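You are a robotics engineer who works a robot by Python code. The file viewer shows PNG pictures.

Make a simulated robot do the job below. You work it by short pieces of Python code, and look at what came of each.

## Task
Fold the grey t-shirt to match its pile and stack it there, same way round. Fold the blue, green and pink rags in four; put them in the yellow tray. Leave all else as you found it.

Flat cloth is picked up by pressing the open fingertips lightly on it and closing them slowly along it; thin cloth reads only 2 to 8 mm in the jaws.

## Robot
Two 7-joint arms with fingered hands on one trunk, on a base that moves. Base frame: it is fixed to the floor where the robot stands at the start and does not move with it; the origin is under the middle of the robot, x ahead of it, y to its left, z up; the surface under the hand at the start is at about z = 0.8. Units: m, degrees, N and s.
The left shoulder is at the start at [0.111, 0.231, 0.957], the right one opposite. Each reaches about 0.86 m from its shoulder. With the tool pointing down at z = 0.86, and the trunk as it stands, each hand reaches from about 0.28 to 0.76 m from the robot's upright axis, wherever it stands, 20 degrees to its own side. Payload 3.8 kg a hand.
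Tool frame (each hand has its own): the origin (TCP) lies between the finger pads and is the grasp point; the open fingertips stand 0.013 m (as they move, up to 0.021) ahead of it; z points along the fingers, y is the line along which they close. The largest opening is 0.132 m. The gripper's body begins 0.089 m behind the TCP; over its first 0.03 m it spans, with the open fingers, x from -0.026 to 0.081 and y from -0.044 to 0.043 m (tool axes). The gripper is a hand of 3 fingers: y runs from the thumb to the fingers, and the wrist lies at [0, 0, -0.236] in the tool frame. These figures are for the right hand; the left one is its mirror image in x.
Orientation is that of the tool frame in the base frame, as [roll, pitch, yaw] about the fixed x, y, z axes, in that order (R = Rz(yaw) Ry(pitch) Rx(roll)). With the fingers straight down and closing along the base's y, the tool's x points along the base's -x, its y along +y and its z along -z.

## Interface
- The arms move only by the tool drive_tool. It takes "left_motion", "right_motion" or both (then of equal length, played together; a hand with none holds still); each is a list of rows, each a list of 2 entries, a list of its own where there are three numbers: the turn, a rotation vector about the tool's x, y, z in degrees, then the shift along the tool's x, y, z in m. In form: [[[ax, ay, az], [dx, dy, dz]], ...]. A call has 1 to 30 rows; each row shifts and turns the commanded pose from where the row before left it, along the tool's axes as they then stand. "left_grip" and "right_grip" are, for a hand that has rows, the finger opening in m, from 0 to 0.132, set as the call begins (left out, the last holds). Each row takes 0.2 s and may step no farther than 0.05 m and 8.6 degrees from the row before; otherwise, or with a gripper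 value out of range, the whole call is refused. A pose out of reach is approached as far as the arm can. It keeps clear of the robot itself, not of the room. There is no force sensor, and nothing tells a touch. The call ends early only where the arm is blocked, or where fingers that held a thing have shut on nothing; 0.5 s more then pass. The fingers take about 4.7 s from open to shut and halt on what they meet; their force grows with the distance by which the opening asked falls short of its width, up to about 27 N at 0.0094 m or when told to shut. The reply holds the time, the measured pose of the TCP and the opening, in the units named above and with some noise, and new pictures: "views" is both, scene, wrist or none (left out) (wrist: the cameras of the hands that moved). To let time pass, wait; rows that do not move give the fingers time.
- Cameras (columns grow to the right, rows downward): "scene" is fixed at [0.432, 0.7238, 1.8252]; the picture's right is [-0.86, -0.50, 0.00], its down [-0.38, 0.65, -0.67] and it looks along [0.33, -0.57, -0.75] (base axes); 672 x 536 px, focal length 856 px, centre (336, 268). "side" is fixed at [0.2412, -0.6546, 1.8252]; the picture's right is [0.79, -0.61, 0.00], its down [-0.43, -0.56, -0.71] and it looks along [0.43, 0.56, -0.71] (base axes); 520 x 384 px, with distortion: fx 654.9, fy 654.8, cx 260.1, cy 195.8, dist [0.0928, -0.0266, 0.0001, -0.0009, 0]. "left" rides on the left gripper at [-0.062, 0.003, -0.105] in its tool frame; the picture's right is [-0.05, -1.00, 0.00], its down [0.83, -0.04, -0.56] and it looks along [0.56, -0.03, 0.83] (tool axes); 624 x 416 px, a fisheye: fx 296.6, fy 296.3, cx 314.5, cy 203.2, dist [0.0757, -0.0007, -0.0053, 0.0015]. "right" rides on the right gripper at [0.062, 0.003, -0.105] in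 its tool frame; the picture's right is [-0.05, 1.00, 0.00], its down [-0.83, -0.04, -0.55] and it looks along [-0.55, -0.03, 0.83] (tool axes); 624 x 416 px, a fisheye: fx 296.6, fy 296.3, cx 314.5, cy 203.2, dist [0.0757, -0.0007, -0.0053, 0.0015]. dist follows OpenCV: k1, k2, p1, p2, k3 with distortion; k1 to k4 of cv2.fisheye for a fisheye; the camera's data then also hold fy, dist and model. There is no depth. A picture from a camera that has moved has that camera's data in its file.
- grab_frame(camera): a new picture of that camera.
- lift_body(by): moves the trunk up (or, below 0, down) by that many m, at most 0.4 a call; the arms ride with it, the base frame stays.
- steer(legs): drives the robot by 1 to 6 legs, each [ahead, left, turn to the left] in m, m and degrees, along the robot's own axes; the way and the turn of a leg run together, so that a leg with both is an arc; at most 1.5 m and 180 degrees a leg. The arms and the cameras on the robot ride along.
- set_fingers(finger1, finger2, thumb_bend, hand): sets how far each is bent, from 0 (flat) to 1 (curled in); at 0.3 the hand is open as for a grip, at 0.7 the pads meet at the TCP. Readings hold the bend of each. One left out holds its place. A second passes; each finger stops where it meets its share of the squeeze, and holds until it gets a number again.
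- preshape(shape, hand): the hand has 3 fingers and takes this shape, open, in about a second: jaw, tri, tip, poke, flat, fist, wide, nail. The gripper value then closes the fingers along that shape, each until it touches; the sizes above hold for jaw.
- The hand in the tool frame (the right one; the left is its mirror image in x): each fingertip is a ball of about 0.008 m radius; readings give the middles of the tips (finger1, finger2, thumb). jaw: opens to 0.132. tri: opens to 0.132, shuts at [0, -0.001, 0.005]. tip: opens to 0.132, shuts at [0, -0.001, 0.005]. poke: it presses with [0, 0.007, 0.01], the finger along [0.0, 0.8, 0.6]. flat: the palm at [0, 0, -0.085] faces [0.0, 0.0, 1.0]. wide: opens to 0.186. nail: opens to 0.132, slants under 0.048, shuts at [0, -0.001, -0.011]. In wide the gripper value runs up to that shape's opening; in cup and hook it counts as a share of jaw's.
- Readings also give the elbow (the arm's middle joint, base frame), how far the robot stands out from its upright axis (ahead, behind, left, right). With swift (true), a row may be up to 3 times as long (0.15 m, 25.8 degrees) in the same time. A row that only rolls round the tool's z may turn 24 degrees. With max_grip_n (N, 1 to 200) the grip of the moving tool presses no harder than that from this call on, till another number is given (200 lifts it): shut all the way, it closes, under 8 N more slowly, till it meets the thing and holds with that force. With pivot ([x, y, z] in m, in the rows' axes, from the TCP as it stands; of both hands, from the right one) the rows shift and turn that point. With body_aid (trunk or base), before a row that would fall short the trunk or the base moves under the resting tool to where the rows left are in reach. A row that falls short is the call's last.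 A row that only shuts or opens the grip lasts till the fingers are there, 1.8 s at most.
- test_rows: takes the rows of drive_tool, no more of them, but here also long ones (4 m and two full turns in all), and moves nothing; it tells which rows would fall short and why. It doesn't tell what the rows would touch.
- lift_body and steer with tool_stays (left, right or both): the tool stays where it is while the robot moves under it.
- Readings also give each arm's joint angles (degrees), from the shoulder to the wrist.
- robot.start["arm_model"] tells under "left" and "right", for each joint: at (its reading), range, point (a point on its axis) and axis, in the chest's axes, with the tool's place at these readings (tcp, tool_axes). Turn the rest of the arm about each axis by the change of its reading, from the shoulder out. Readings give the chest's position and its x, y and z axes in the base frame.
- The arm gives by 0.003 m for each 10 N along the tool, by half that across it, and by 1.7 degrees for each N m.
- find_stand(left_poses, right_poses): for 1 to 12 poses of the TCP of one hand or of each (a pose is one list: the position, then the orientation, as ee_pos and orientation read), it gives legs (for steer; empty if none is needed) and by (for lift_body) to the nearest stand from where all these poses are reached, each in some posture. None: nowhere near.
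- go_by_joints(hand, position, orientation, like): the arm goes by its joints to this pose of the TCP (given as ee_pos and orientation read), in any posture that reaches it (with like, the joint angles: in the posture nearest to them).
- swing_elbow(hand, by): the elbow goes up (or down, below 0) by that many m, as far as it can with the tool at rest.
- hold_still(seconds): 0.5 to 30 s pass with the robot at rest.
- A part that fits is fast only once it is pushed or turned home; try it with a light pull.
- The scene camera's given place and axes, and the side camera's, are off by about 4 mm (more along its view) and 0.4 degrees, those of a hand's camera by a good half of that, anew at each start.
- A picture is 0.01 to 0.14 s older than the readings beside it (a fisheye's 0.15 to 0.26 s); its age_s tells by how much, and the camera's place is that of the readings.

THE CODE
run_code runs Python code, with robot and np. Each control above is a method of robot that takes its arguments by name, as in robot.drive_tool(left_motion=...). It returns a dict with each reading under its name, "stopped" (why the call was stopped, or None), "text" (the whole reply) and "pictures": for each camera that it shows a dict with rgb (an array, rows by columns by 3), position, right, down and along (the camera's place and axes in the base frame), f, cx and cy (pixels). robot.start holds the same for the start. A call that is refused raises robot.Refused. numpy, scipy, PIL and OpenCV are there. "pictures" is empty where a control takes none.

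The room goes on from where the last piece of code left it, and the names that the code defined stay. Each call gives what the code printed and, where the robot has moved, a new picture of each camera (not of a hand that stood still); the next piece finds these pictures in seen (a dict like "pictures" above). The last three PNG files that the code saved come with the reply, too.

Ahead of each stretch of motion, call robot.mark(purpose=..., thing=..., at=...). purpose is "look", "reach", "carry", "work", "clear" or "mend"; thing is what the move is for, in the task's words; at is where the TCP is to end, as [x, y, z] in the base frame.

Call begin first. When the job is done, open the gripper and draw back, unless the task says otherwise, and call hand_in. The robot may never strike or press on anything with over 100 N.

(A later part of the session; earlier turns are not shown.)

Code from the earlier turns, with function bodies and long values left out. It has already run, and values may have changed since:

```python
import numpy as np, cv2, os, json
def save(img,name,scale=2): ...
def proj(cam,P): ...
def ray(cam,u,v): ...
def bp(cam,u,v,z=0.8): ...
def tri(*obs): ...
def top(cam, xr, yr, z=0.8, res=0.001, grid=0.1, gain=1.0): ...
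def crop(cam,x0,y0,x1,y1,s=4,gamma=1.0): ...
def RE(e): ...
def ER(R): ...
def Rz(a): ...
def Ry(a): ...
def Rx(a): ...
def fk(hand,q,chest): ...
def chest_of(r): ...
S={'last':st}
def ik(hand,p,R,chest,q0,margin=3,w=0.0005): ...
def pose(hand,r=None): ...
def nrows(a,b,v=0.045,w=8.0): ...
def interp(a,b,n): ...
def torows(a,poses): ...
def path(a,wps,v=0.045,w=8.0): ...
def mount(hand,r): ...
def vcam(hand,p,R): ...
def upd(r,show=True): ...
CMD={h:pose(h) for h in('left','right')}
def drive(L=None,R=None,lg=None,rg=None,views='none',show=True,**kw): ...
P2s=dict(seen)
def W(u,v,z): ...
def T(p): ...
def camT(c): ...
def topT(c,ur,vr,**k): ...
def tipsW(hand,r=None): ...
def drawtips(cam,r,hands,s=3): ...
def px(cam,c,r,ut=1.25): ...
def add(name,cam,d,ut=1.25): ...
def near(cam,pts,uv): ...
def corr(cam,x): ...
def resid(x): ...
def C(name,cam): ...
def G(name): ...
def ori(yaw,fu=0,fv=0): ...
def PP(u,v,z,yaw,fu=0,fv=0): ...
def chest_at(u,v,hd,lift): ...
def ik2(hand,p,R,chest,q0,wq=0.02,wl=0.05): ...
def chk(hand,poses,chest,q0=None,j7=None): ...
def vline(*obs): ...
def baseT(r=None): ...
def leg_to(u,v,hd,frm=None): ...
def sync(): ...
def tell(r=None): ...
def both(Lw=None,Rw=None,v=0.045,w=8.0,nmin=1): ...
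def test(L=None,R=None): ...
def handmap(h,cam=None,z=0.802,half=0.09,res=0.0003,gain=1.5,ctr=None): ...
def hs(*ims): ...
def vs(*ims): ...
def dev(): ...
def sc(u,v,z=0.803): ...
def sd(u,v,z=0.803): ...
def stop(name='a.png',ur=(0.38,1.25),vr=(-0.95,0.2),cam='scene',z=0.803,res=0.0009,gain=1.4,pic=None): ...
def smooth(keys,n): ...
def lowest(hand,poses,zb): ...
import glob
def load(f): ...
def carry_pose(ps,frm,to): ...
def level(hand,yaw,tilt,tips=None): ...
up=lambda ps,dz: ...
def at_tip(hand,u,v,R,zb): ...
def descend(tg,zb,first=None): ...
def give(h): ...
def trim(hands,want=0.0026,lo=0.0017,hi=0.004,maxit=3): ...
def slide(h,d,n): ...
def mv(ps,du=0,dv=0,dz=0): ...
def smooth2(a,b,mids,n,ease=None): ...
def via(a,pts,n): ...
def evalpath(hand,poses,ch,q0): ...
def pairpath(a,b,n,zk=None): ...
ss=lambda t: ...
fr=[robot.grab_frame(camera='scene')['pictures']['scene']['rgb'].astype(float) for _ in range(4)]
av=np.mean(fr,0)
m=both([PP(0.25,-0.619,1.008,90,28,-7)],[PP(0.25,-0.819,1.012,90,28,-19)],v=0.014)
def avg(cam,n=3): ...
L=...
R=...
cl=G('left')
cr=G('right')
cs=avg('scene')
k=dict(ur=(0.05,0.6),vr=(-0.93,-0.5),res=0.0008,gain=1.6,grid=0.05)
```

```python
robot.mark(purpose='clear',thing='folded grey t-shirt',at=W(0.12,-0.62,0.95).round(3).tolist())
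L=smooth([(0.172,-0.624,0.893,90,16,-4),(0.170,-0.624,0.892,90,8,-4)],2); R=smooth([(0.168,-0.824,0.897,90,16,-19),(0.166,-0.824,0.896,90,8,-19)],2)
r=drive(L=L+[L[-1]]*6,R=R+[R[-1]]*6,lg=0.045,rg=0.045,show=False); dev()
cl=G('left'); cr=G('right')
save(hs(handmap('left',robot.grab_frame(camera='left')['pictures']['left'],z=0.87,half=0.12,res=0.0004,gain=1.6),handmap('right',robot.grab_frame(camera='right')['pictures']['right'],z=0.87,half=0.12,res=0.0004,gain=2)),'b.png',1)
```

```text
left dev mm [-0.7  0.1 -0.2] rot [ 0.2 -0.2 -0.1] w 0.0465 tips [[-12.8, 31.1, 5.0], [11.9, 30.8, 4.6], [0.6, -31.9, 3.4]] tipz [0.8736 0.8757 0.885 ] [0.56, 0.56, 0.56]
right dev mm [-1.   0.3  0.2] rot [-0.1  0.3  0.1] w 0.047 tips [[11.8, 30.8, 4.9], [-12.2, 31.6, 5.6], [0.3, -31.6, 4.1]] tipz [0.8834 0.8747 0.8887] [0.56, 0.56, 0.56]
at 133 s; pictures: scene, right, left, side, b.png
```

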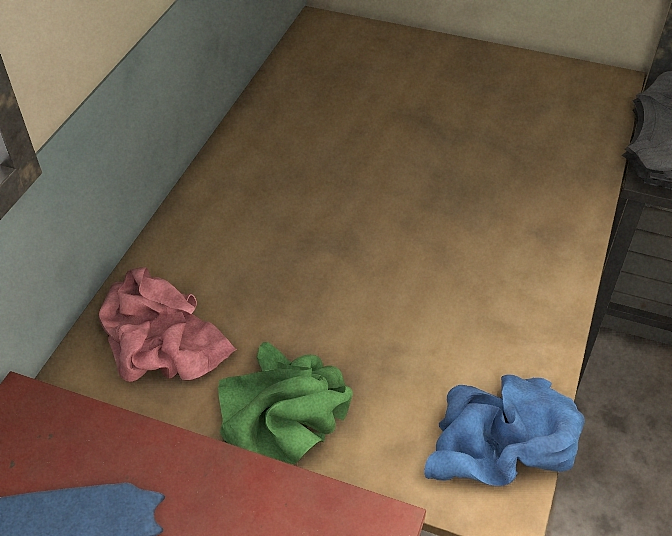

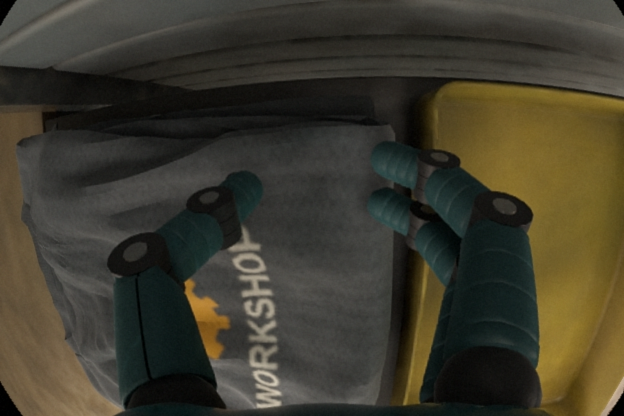

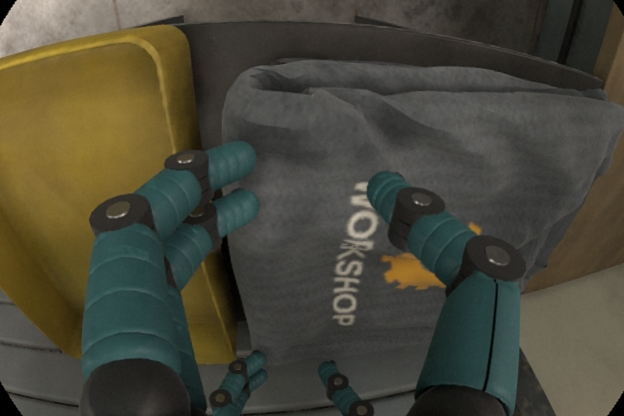

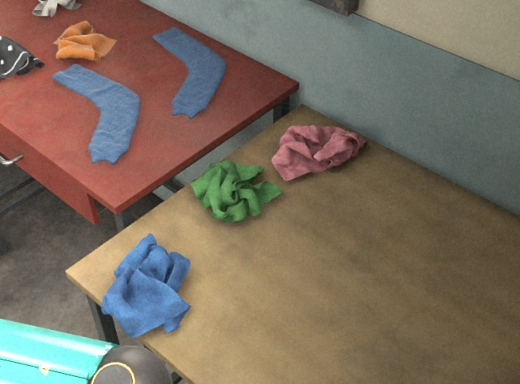

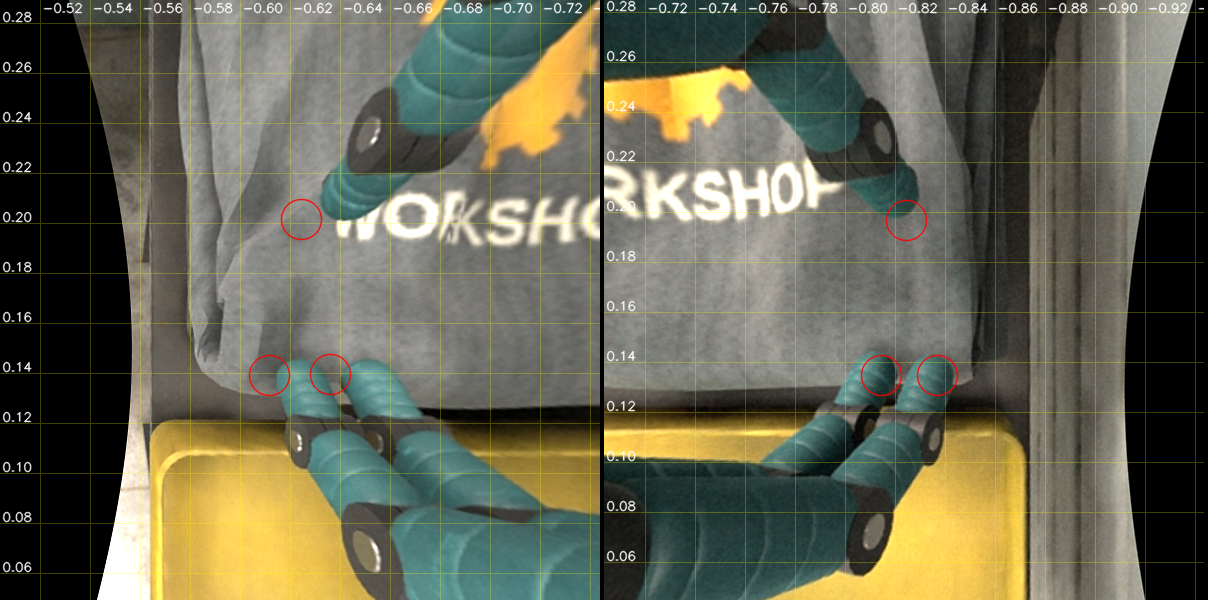

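```python
L=[up(CMD['left'],0.015),up(CMD['left'],0.045)]; R=[up(CMD['right'],0.015),mv(CMD['right'],0,0.005,0.045)]
n=7
L+=interp(L[-1],PP(0.30,-0.44,1.07,50,5,-10),n); R+=interp(R[-1],PP(0.27,-0.70,1.10,50,10,-12),n)
if test(L,R): r=drive(L=L,R=R,show=False); tell()
cl=G('left'); cr=G('right'); cs=avg('scene')
k=dict(ur=(-0.12,0.55),vr=(-0.93,-0.5),res=0.0008,gain=1.6,grid=0.05)
save(hs(topT(cl,z=0.865,**k),topT(cr,z=0.865,**k),crop(cs,590,55,672,200,5,0.5)),'a.png',1)
```

```text
every row is in reach
base T [ -0.037  -0.249 -36.2  ] out [0.57, 0.28, 0.42, 0.48] stopped None t 135.1 chest z 1.1759
  l [ 0.2992 -0.4401  1.0698] z [ 0.09 -0.18 -0.98] y [-0.76  0.63 -0.18] w 0.0465 elb [ 0.42 -0.14  1.31] q [113, 54, -77, 119, -79, 80, 85]
  r [ 0.2688 -0.7003  1.0994] z [ 0.17 -0.21 -0.96] y [-0.74  0.62 -0.27] w 0.047 elb [-0.06 -0.73  1.34] q [120, 64, -92, 100, -80, 81, 64]
at 135 s; pictures: scene, right, left, side, a.png
```

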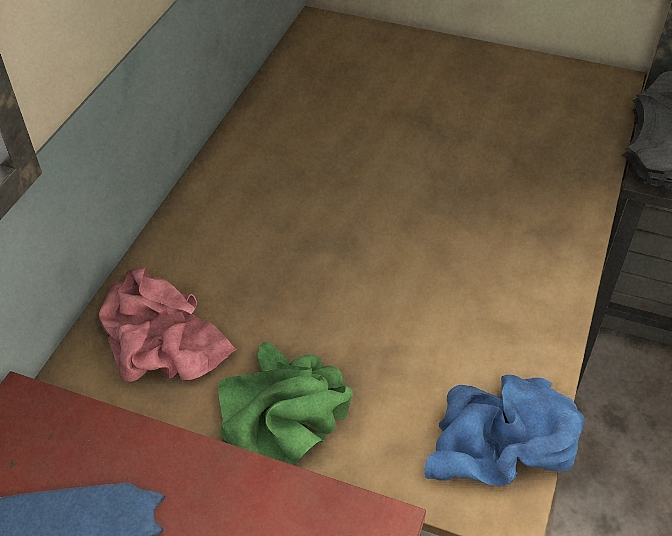

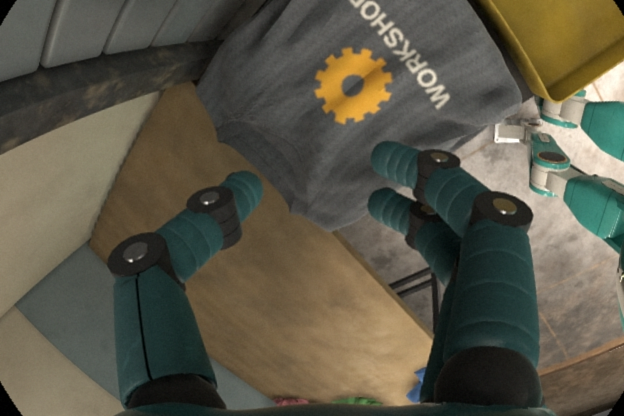

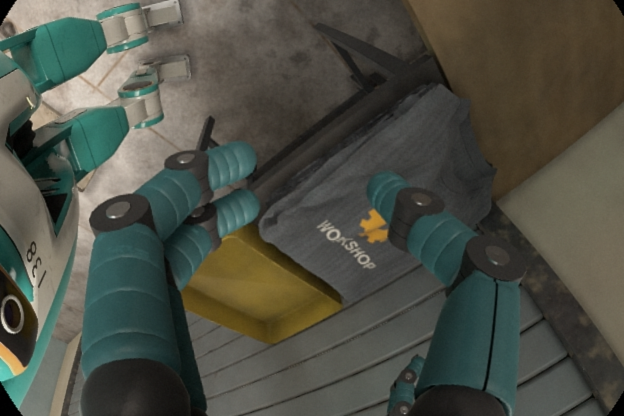

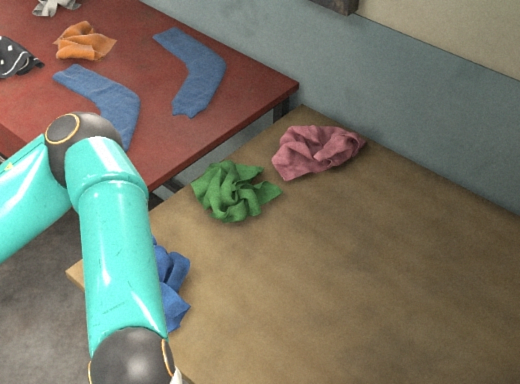

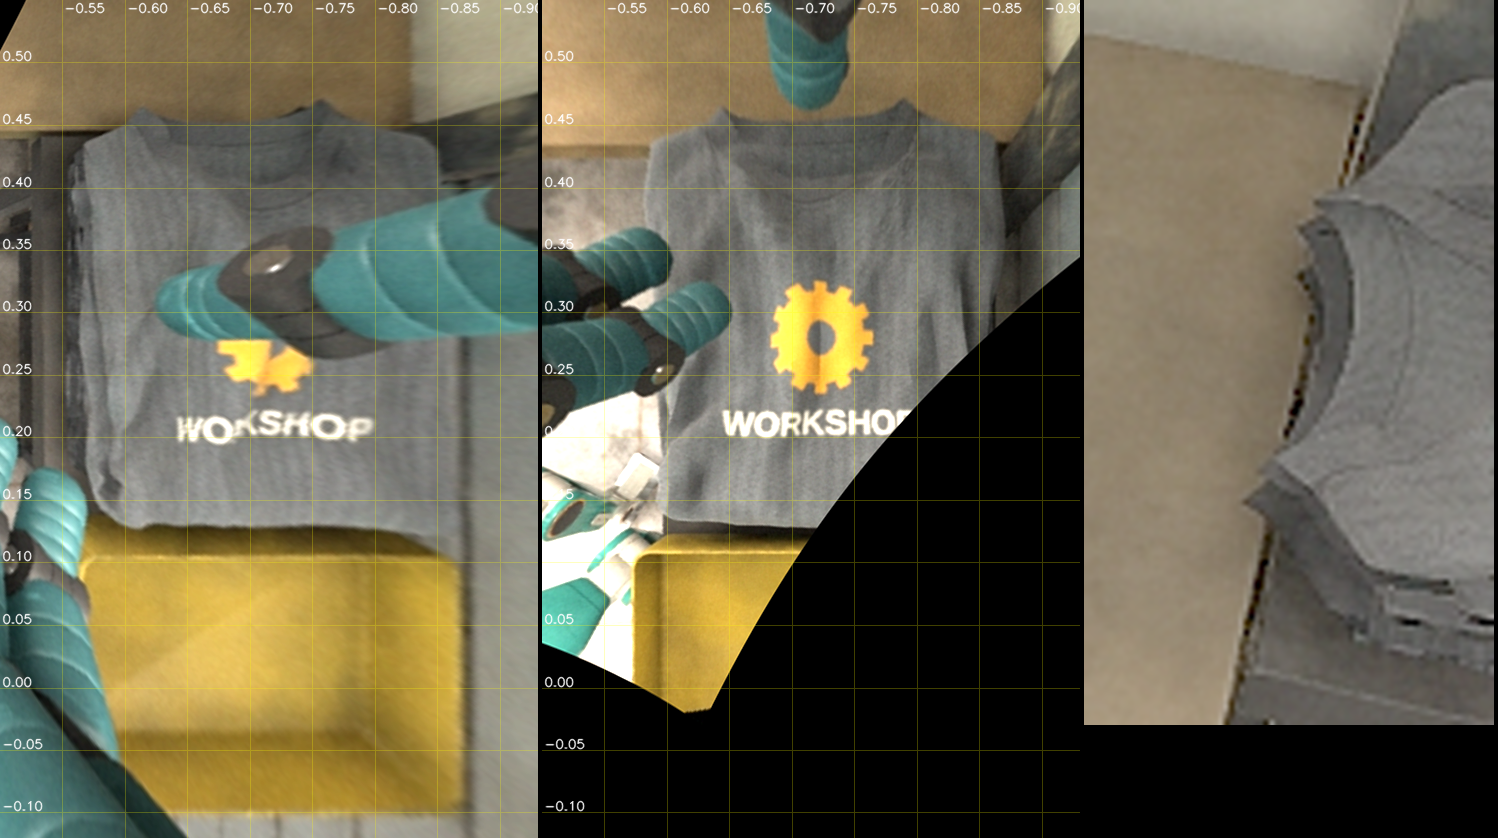

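```python
def persp(cam,P,span=0.3,n=450,upv=None,gamma=0.8):
    """undistorted view of the point P from this camera"""
    c=np.asarray(cam['position']); a=P-c; d=np.linalg.norm(a); a/=d
    upv=W(1,0,0) if upv is None else upv
    r=np.cross(a,upv); r/=np.linalg.norm(r); dn=np.cross(a,r)
    g=(np.arange(n)-n/2)/n*span; X,Y=np.meshgrid(g,g)
    uv=proj(cam,P+X[...,None]*r+Y[...,None]*dn).astype(np.float32)
    im=cv2.remap(np.ascontiguousarray(cam['rgb']),uv[...,0],uv[...,1],cv2.INTER_CUBIC)
    return (255*(im/255.)**gamma).astype(np.uint8), dict(position=c,right=r,down=dn,along=a,f=n/span*d,cx=n/2,cy=n/2)
def views_of(P,maxd=0.55,kinds=('left','right')):
    out=[]; seenp=[]
    for f in sorted(glob.glob('pics/*.json')):
        k=f.split('_')[-1][:-5]
        if k not in kinds: continue
        j=json.load(open(f))
        if 'position' not in j: continue
        p=np.array(j['position']); d=np.linalg.norm(p-P)
        if d>maxd or any(np.linalg.norm(p-s)<0.02 for s in seenp): continue
        uv=proj({a:(np.array(b) if isinstance(b,list) else b) for a,b in j.items()},P)
        if 10<uv[0]<614 and 5<uv[1]<380: out.append((round(d,2),f,k)); seenp.append(p)
    return sorted(out)
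PB=W(0.56,-0.01,0.82); vw=views_of(PB); print(vw)
ims=[]
for d,f,k in vw[:6]:
    im,_=persp(C(k,load(f)),PB); cv2.putText(im,f[5:-5],(5,20),0,0.6,(255,255,0),2); ims.append(im)
save(vs(hs(*ims[:3]),hs(*ims[3:6])),'a.png',1)
cs=avg('scene',6)
save(hs(persp(cs,PB,n=650)[0],persp(C('side',P2s['side']),PB,n=650)[0]),'b.png',1)
```

```text
[(np.float64(0.26), 'pics/129_right.json', 'right'), (np.float64(0.26), 'pics/133_right.json', 'right'), (np.float64(0.32), 'pics/016_left.json', 'left'), (np.float64(0.37), 'pics/000_right.json', 'right'), (np.float64(0.37), 'pics/019_left.json', 'left'), (np.float64(0.37), 'pics/122_left.json', 'left'), (np.float64(0.37), 'pics/134_left.json', 'left'), (np.float64(0.38), 'pics/026_left.json', 'left'), (np.float64(0.38), 'pics/089_left.json', 'left'), (np.float64(0.41), 'pics/079_left.json', 'left'), (np.float64(0.45), 'pics/030_left.json', 'left'), (np.float64(0.52), 'pics/007_right.json', 'right'), (np.float64(0.52), 'pics/069_left.json', 'left'), (np.float64(0.54), 'pics/141_right.json', 'right')]
at 135 s; pictures: a.png, b.png
```

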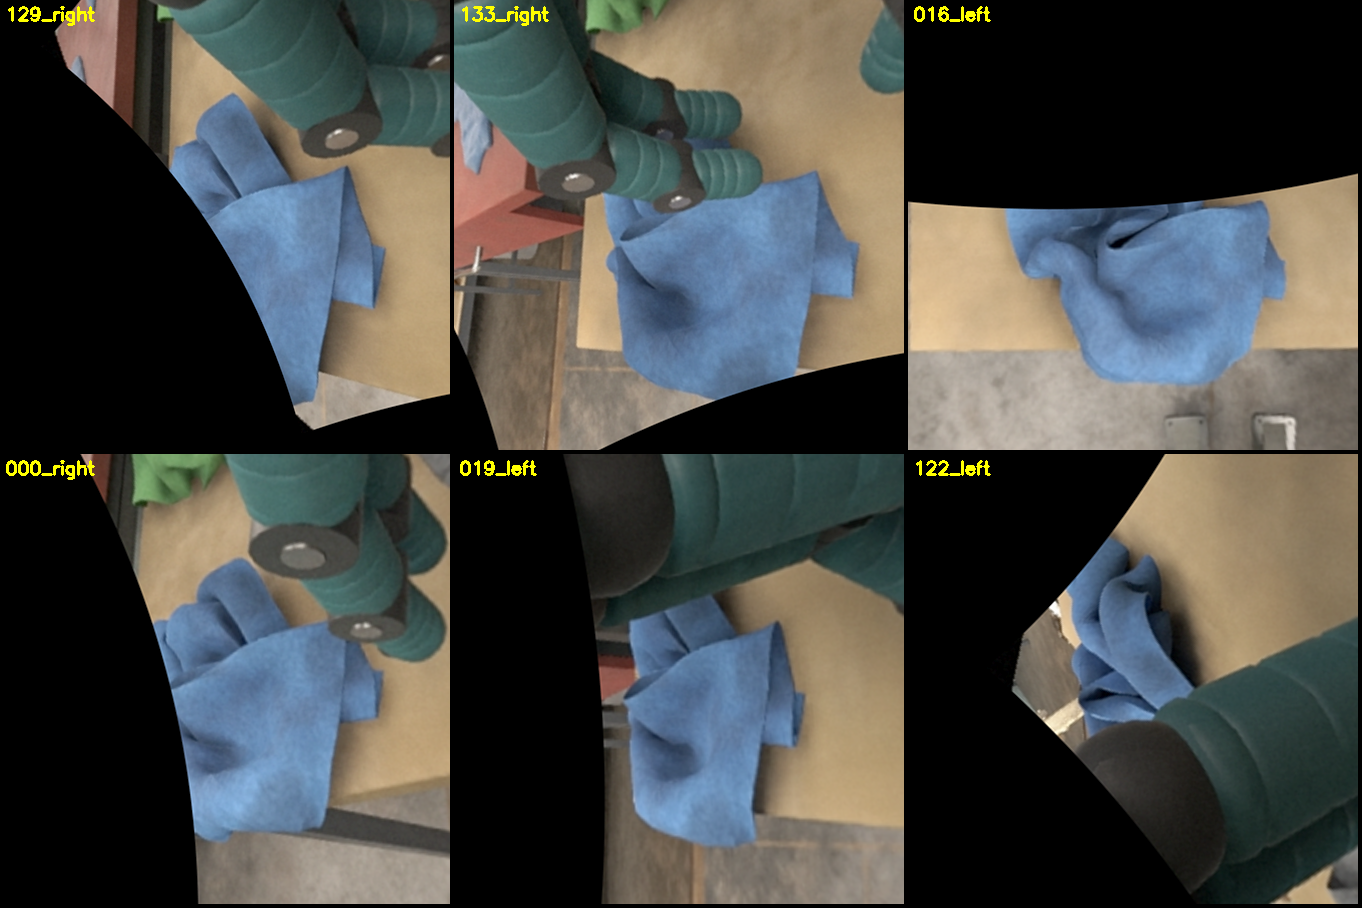

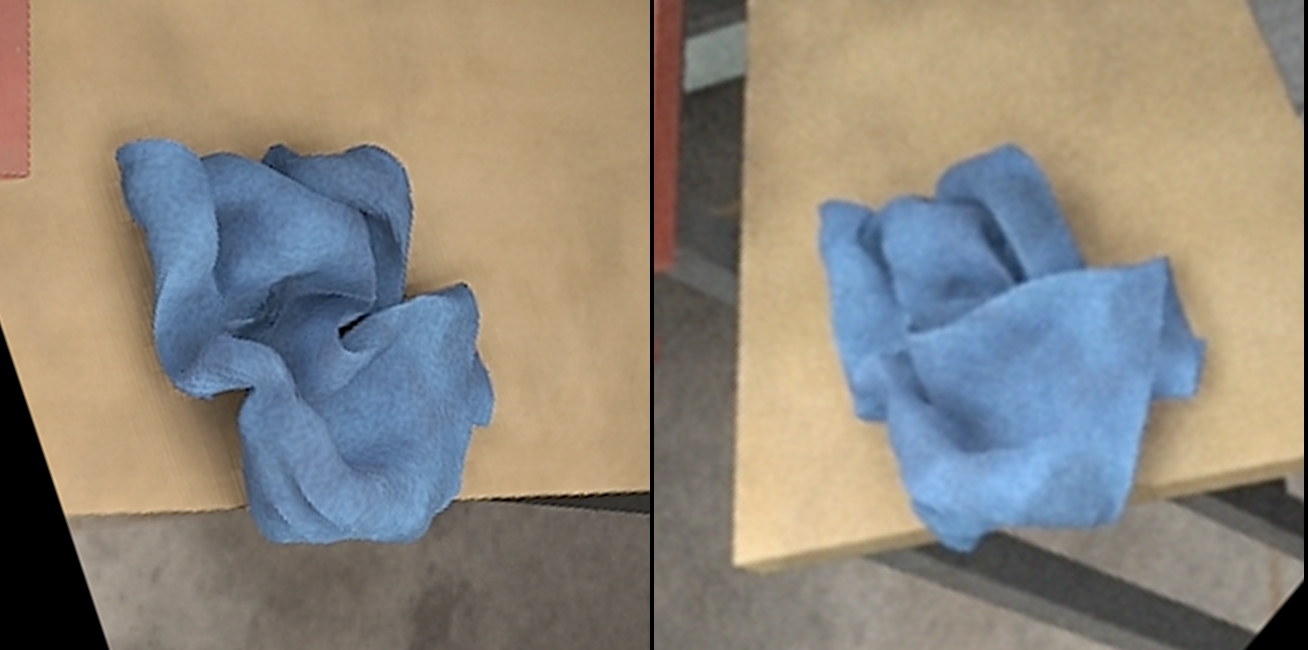

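```python
robot.mark(purpose='reach',thing='blue rag (its free corner)',at=W(0.525,-0.108,0.815).round(3).tolist())
SD=(0.08,-0.10,0)
r=upd(robot.steer(legs=[leg_to(*SD)]),False); tell(); sync()
ch=chest_of(S['last'])
for yaw,j7 in[(90,60),(0,150),(180,-30)]:
    chk('right',[PP(0.525,-0.13,0.90,yaw),PP(0.525,-0.108,0.815,yaw),PP(0.62,-0.2,1.25,yaw,45,0)],ch,S['last']['right_joint angles'],j7)
```

```text
base T [ 0.081 -0.099  0.3  ] out [0.57, 0.28, 0.42, 0.48] stopped None t 137.7 chest z 1.1759
  l [ 0.4637 -0.0508  1.0696] z [ 0.18 -0.09 -0.98] y [-0.98  0.05 -0.18] w 0.0465 elb [0.38 0.27 1.31] q [113, 54, -77, 119, -79, 80, 86]
  r [ 0.5946 -0.2776  1.1   ] z [ 0.26 -0.06 -0.96] y [-0.96  0.05 -0.26] w 0.047 elb [ 0.35 -0.5   1.34] q [120, 64, -92, 100, -80, 81, 63]
  r [ 0.525 -0.13   0.9  ] [103.  38. -94.  95. -83.  70.  76.] err 0.000 0.0 elbow [ 0.43 -0.4   1.23] wrist [ 0.53 -0.13  1.14] 
  r [ 0.525 -0.108  0.815] [ 94.  30. -95.  88. -91.  67.  77.] err 0.000 0.0 elbow [ 0.44 -0.37  1.17] wrist [ 0.53 -0.11  1.05] 
  r [ 0.62 -0.2   1.25] [129.  61. -83. 105. -98.  80.  75.] err 0.000 0.0 elbow [ 0.34 -0.47  1.38] wrist [ 0.45 -0.2   1.42] 
  r [ 0.525 -0.13   0.9  ] [ 113.   37. -108.   95.  -73.   60.  164.] err 0.000 0.0 elbow [ 0.42 -0.37  1.28] wrist [ 0.52 -0.13  1.14] 
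  r [ 0.525 -0.108  0.815] [ 107.   27. -113.   87.  -77.   53.  165.] err 0.000 0.0 elbow [ 0.44 -0.33  1.23] wrist [ 0.52 -0.11  1.05] 
  r [ 0.62 -0.2   1.25] [131.  61. -85. 105. -97.  79. 165.] err 0.000 0.0 elbow [ 0.34 -0.47  1.39] wrist [ 0.45 -0.2   1.42] 
  r [ 0.525 -0.13   0.9  ] [103.  38. -94.  95. -83.  71. -14.] err 0.000 0.0 elbow [ 0.43 -0.4   1.23] wrist [ 0.53 -0.13  1.14] 
  r [ 0.525 -0.108  0.815] [ 94.  30. -95.  88. -91.  67. -13.] err 0.000 0.0 elbow [ 0.44 -0.37  1.17] wrist [ 0.53 -0.11  1.05] 
  r [ 0.62 -0.2   1.25] [129.  61. -83. 105. -98.  80. -15.] err 0.000 0.0 elbow [ 0.34 -0.47  1.38] wrist [ 0.45 -0.2   1.42]
at 138 s; pictures: scene, right, left, side
```

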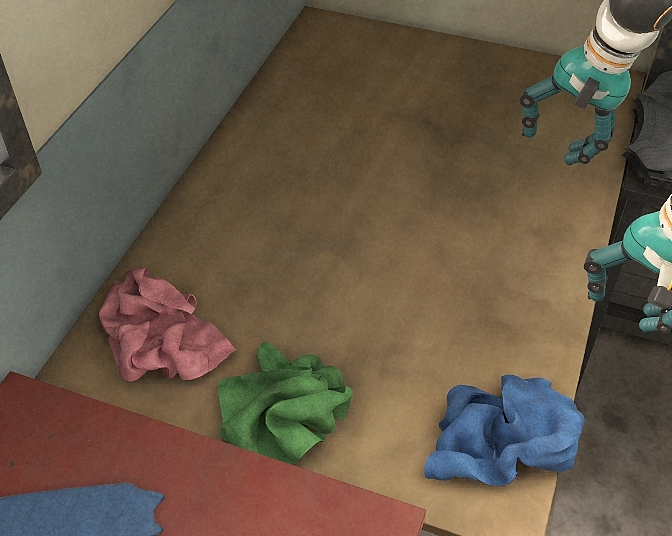

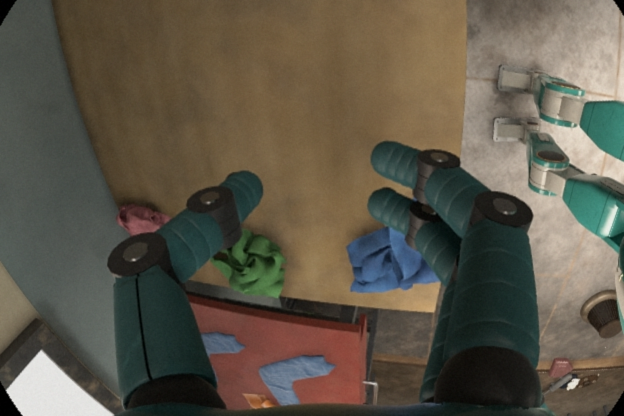

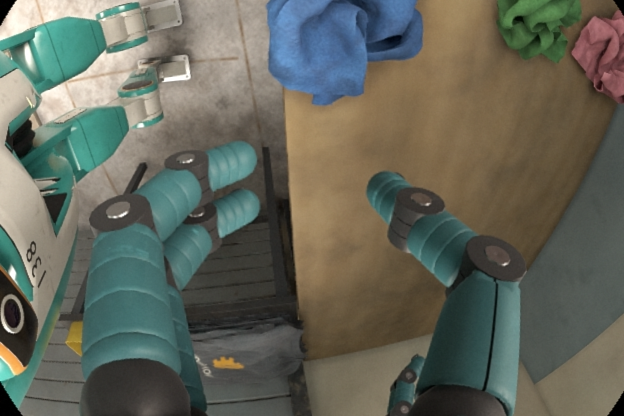

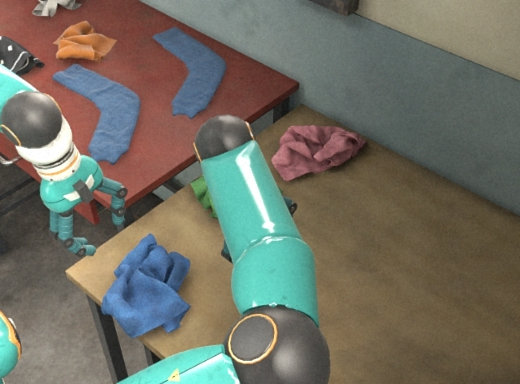

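```python
m=both([PP(0.56,0.17,0.97,90,5,-25)],[PP(0.525,-0.125,0.875,90,0,0)])
if test(**m): r=drive(**m,lg=0.05,rg=0.04,show=False); tell()
cl=avg('left',2); cr=avg('right',2)
save(hs(persp(cr,W(0.53,-0.09,0.81),0.18,650)[0],persp(cl,W(0.56,0.02,0.82),0.28,650)[0]),'a.png',1)
```

```text
every row is in reach
base T [ 0.081 -0.099  0.3  ] out [0.55, 0.28, 0.58, 0.36] stopped None t 139.6 chest z 1.1759
  l [0.5601 0.1696 0.9709] z [ 0.09 -0.42 -0.9 ] y [-1.   -0.02 -0.09] w 0.0498 elb [0.28 0.41 1.23] q [83, 82, -76, 99, -63, 63, 28]
  r [ 0.5246 -0.1258  0.8752] z [ 0. -0. -1.] y [-1.  0. -0.] w 0.0403 elb [ 0.43 -0.39  1.22] q [102, 36, -97, 94, -84, 68, 77]
at 140 s; pictures: scene, right, left, side, a.png
```

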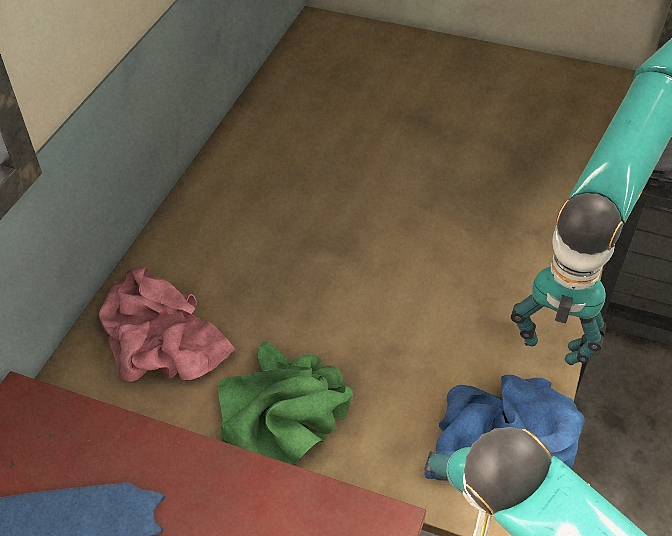

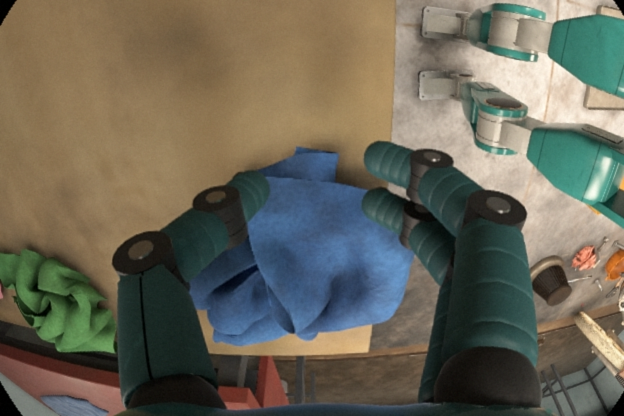

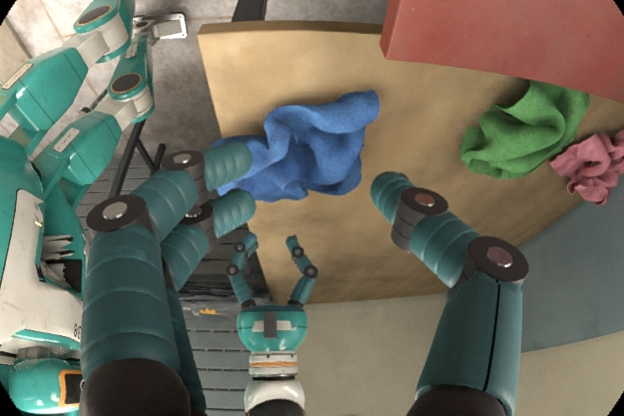

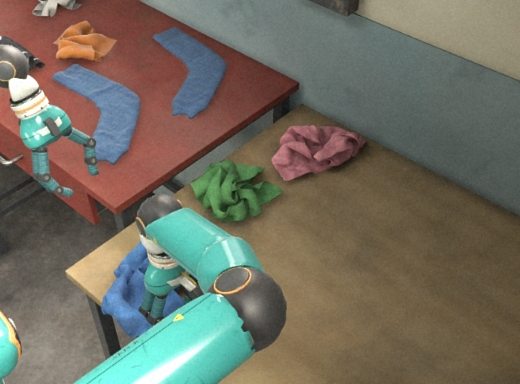

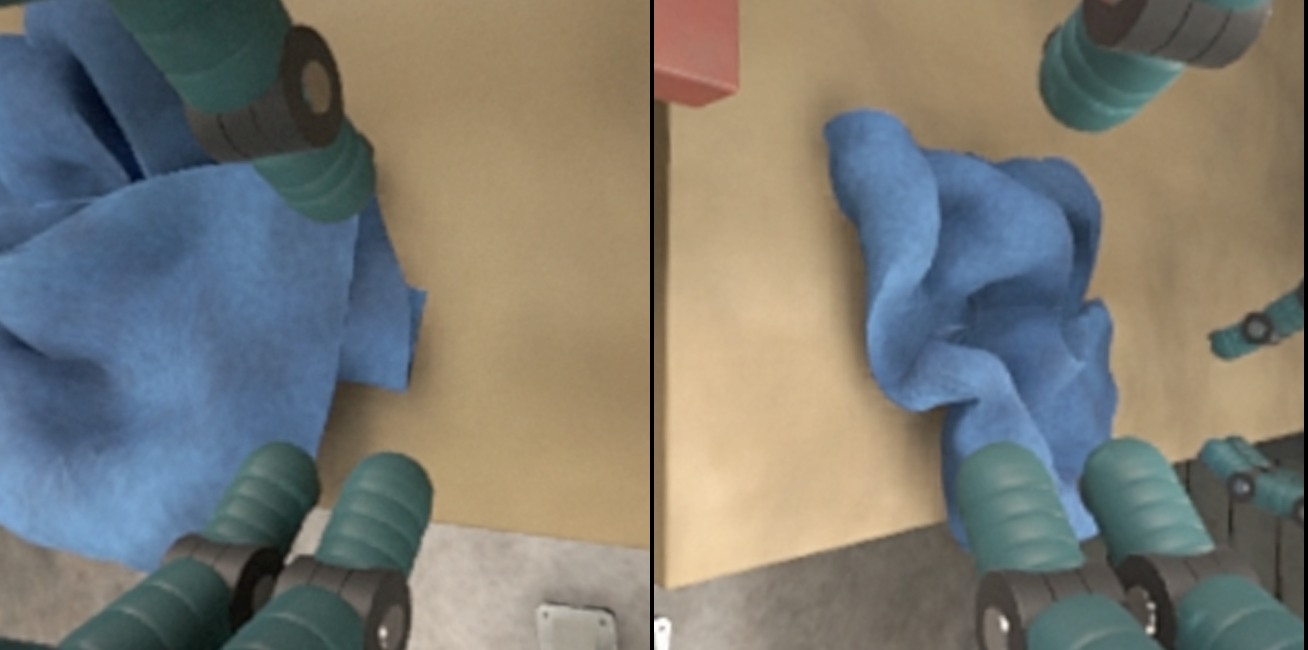

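```python
_,v1=persp(cr,W(0.53,-0.09,0.81),0.18,650); _,v2=persp(C('right',load('pics/129_right.json')),PB); _,v3=persp(C('right',load('pics/000_right.json')),PB)
print(T(tri((v1,426,291),(v2,385,247),(v3,383,218))[0]),T(tri((v1,408,390),(v2,374,307),(v3,378,264))[0]))
print(T(bp(v1,426,291,0.806)),T(bp(v1,408,390,0.81)),T(bp(v1,340,375,0.835)))
robot.mark(purpose='reach',thing='blue rag (its free corner)',at=W(0.528,-0.111,0.816).round(3).tolist())
RB=level('right',90,0)
descend({'right':(0.529,-0.111,RB)},{'right':0.801}); dev()
ok=trim(['right'],want=0.002,lo=0.0012,hi=0.0035)
save(crop(G('right'),170,60,470,280,3,0.8),'a.png',1)
```

```text
[ 0.53901661 -0.11283703  0.79349428] [ 0.51147042 -0.10996852  0.7995558 ]
[ 0.53852036 -0.11829491  0.806     ] [ 0.5127223  -0.11479589  0.81      ] [ 0.51720278 -0.10852427  0.835     ]
left dev mm [-0.1 -0.5  0.5] rot [0.2 0.  0.1] w 0.0498 tips [[-11.8, 33.7, 5.9], [12.2, 31.8, 5.7], [0.9, -34.1, 3.4]] tipz [0.9492 0.9597 0.9628] [0.55, 0.55, 0.55]
right dev mm [ 0.4 -0.1  2.8] rot [ 0.  -0.1  0.1] w 0.0405 tips [[11.5, 27.4, 5.2], [-12.1, 27.3, 4.3], [0.1, -28.5, 4.2]] tipz [0.8046 0.8055 0.8038] [0.58, 0.58, 0.57]
give {'right': np.float64(2.8)}
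at 141 s; pictures: scene, right, side, a.png
```

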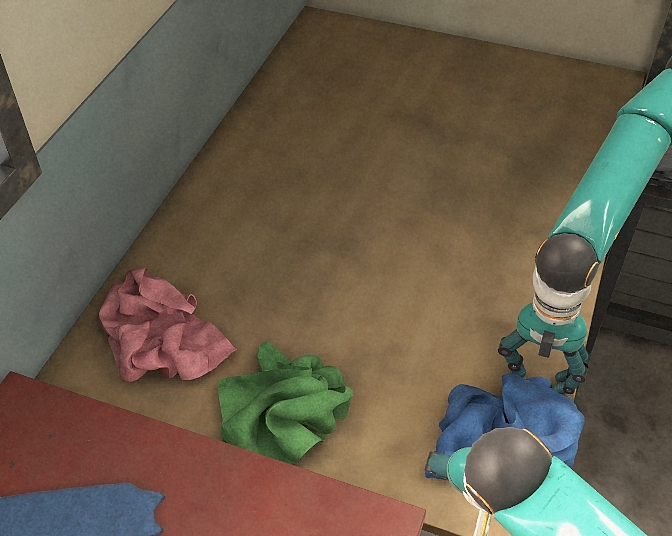

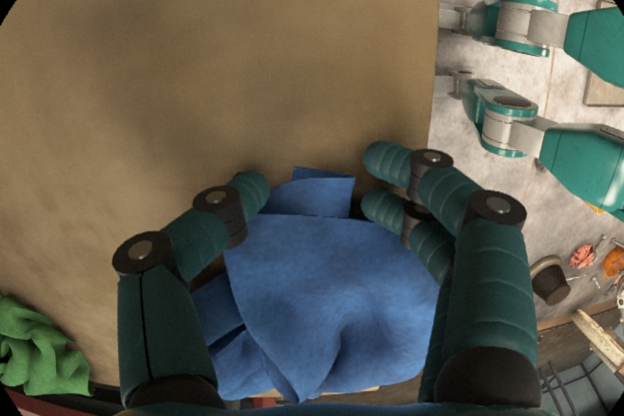

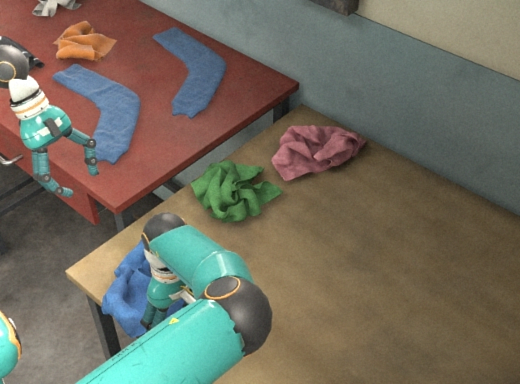

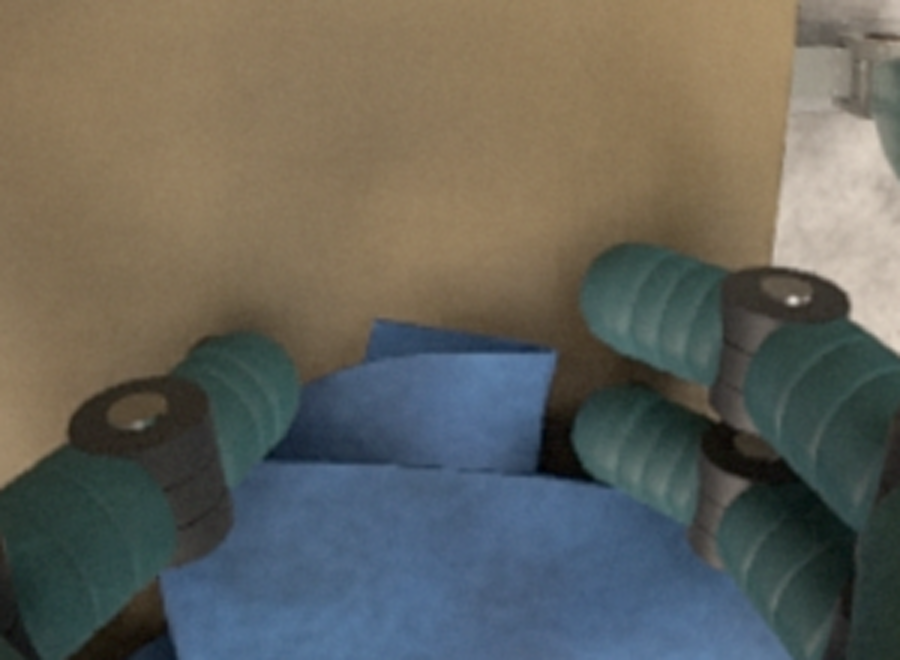

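```python
a=CMD['right']
r=drive(R=[mv(a,0,0.007,0.001),mv(a,0,0.012,0.0005)]+[mv(a,0,0.012,0)]*8,rg=0.0,show=False); dev()
robot.mark(purpose='work',thing='blue rag (lift it so it hangs open)',at=W(0.66,-0.16,1.24).round(3).tolist())
r=drive(R=path(CMD['right'],[mv(CMD['right'],0.01,-0.02,0.03),mv(CMD['right'],0.04,-0.03,0.10)],0.03),show=False); dev()
```

```text
left dev mm [-0.1 -0.5 -0.2] rot [0.1 0.  0.1] w 0.0498 tips [[-11.8, 33.7, 5.9], [12.2, 31.8, 5.7], [0.9, -34.1, 3.4]] tipz [0.9486 0.9591 0.9621] [0.55, 0.55, 0.55]
right dev mm [1.4 0.8 2.5] rot [ 0.2 -0.2  0.1] w 0.0 tips [[12.5, -4.7, 1.6], [-11.9, 2.4, 6.1], [-0.3, -8.1, 4.5]] tipz [0.8068 0.8026 0.8039] [0.75, 0.72, 0.7]
left dev mm [ 0.1 -0.4  0.2] rot [0.2 0.  0.1] w 0.0498 tips [[-11.8, 33.7, 5.9], [12.2, 31.8, 5.7], [0.9, -34.1, 3.4]] tipz [0.9489 0.9594 0.9625] [0.55, 0.55, 0.55]
right dev mm [-0.4  0.4  1.2] rot [-0.2 -0.2 -0. ] w 0.0 tips [[12.5, -4.7, 1.6], [-11.9, 2.4, 6.1], [-0.3, -8.1, 4.5]] tipz [0.9055 0.9013 0.9025] [0.75, 0.72, 0.7]
at 145 s; pictures: scene, right, side
```

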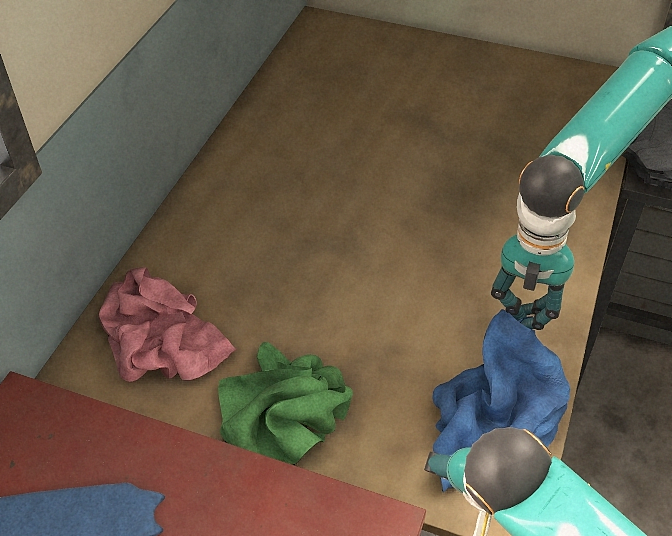

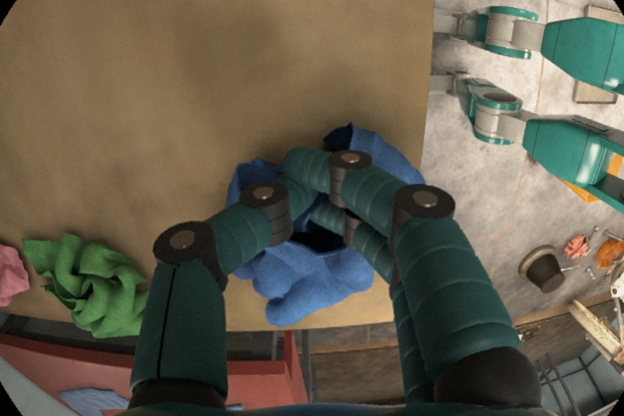

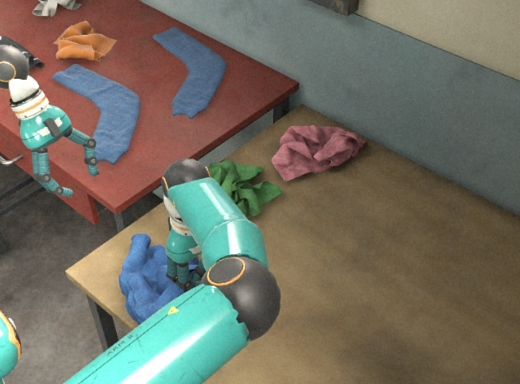

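```python
R=smooth2(CMD['right'],PP(0.68,-0.17,1.25,90,30,18),[(0.62,-0.14,1.03),(0.66,-0.16,1.16)],12)
if test(R=R): r=drive(R=R,show=False); tell()
robot.hold_still(seconds=0.7)
cl=avg('left',2); cs=avg('scene',3); cd=avg('side',3); cr=G('right')
PH=W(0.68,-0.17,1.04); UPZ=np.array([0,0,1.])
V=[persp(c,PH,0.55,560,UPZ) for c in(cl,cs,cd)]
save(hs(*[v[0][:,60:-60] for v in V]),'a.png',1)
```

```text
every row is in reach
base T [ 0.081 -0.099  0.3  ] out [0.63, 0.28, 0.58, 0.42] stopped None t 147.9 chest z 1.1756
  l [0.5601 0.1697 0.97  ] z [ 0.09 -0.42 -0.9 ] y [-1.   -0.02 -0.09] w 0.0498 elb [0.28 0.41 1.23] q [83, 82, -76, 99, -63, 63, 28]
  r [ 0.6802 -0.17    1.2509] z [ 0.49  0.29 -0.82] y [-0.87  0.08 -0.49] w 0.0 elb [ 0.37 -0.45  1.36] q [123, 54, -79, 77, -77, 73, 53]
at 149 s; pictures: scene, right, side, a.png
```

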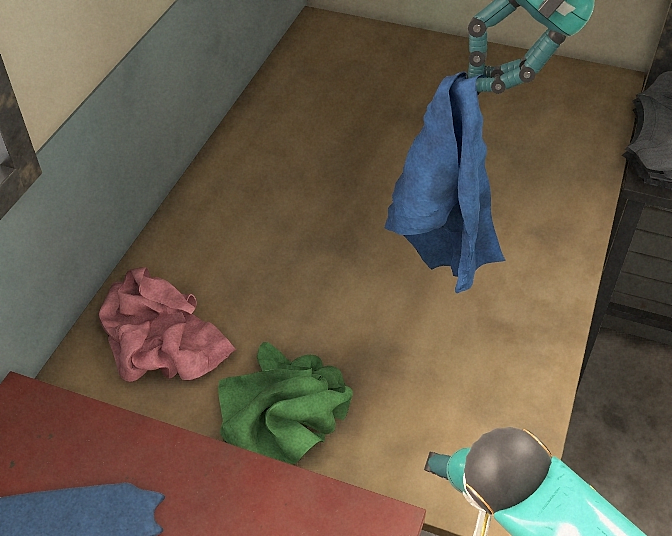

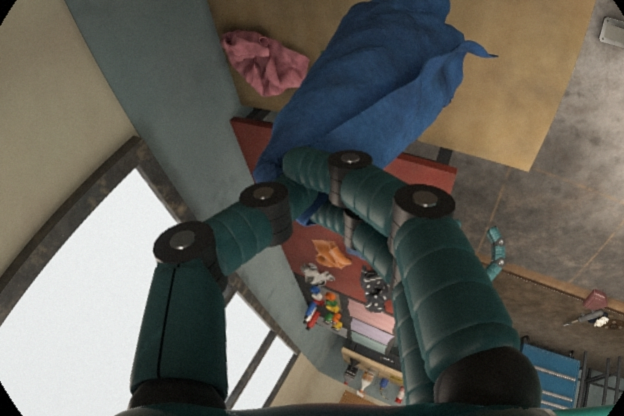

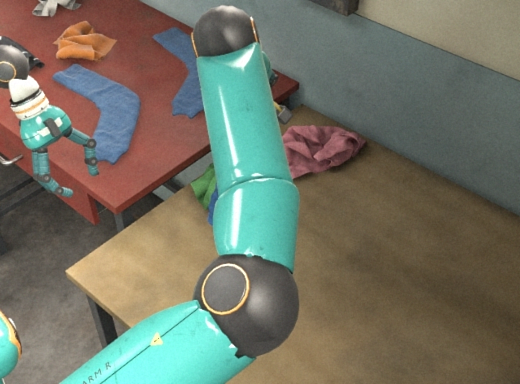

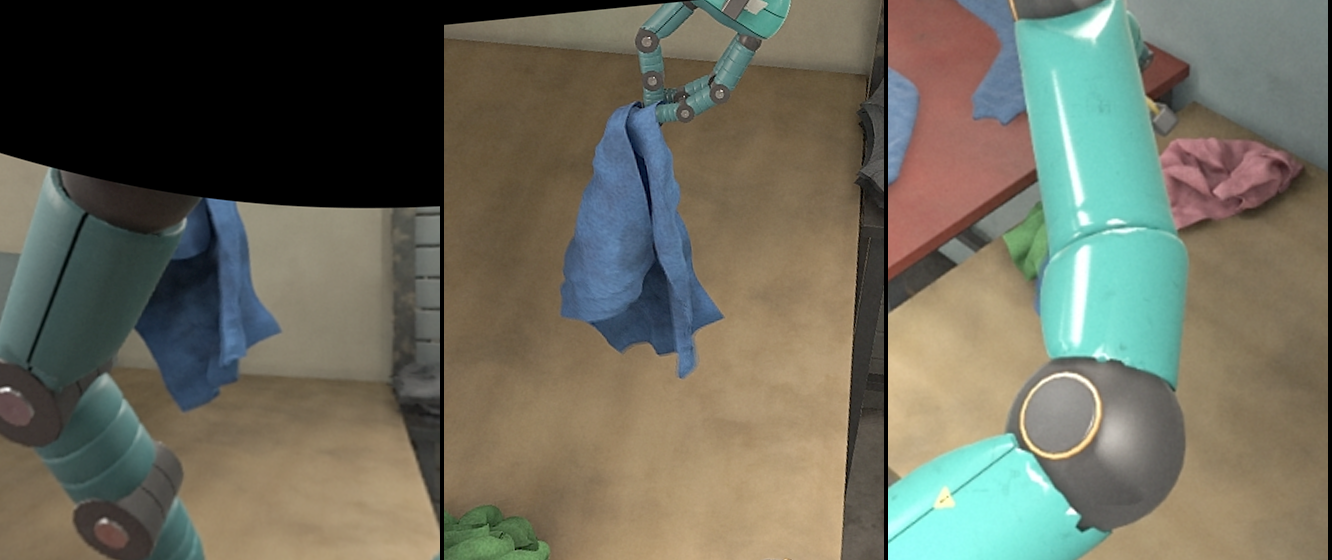

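```python
cl=avg('left',2); cs=avg('scene',3); cr=G('right')
VL=persp(cl,W(0.68,-0.16,1.0),0.32,640,UPZ); VS=persp(cs,W(0.68,-0.16,1.06),0.42,840,UPZ)
save(hs(VL[0],VS[0][:,150:-150]),'a.png',1)
P,e=tri((V[0][1],283+60,332),(V[1][1],724-444+60,318),(cr,496,56)); print('A',T(P),e,np.linalg.norm(P-pose('right')[0]))
P,e=tri((V[0][1],183+60,411),(V[1][1],622-444+60,353)); print('low',T(P),e,np.linalg.norm(P-pose('right')[0]))
P,e=tri((V[0][1],220+60,368),(V[1][1],681-444+60,378)); print('B',T(P),e,np.linalg.norm(P-pose('right')[0]))
save(crop(cr,240,0,560,240,3.5,0.6),'b.png',1)
```

```text
A [ 0.61619699 -0.14983671  1.00265311] [0.0097 0.0103 0.0068] 0.2571529687156293
low [ 0.72889452 -0.19338922  0.90118367] [0.001 0.001] 0.35386518776545794
B [ 0.65735448 -0.1085726   0.96640193] [0.0042 0.0042] 0.2919543674374812
at 152 s; pictures: a.png, b.png
```

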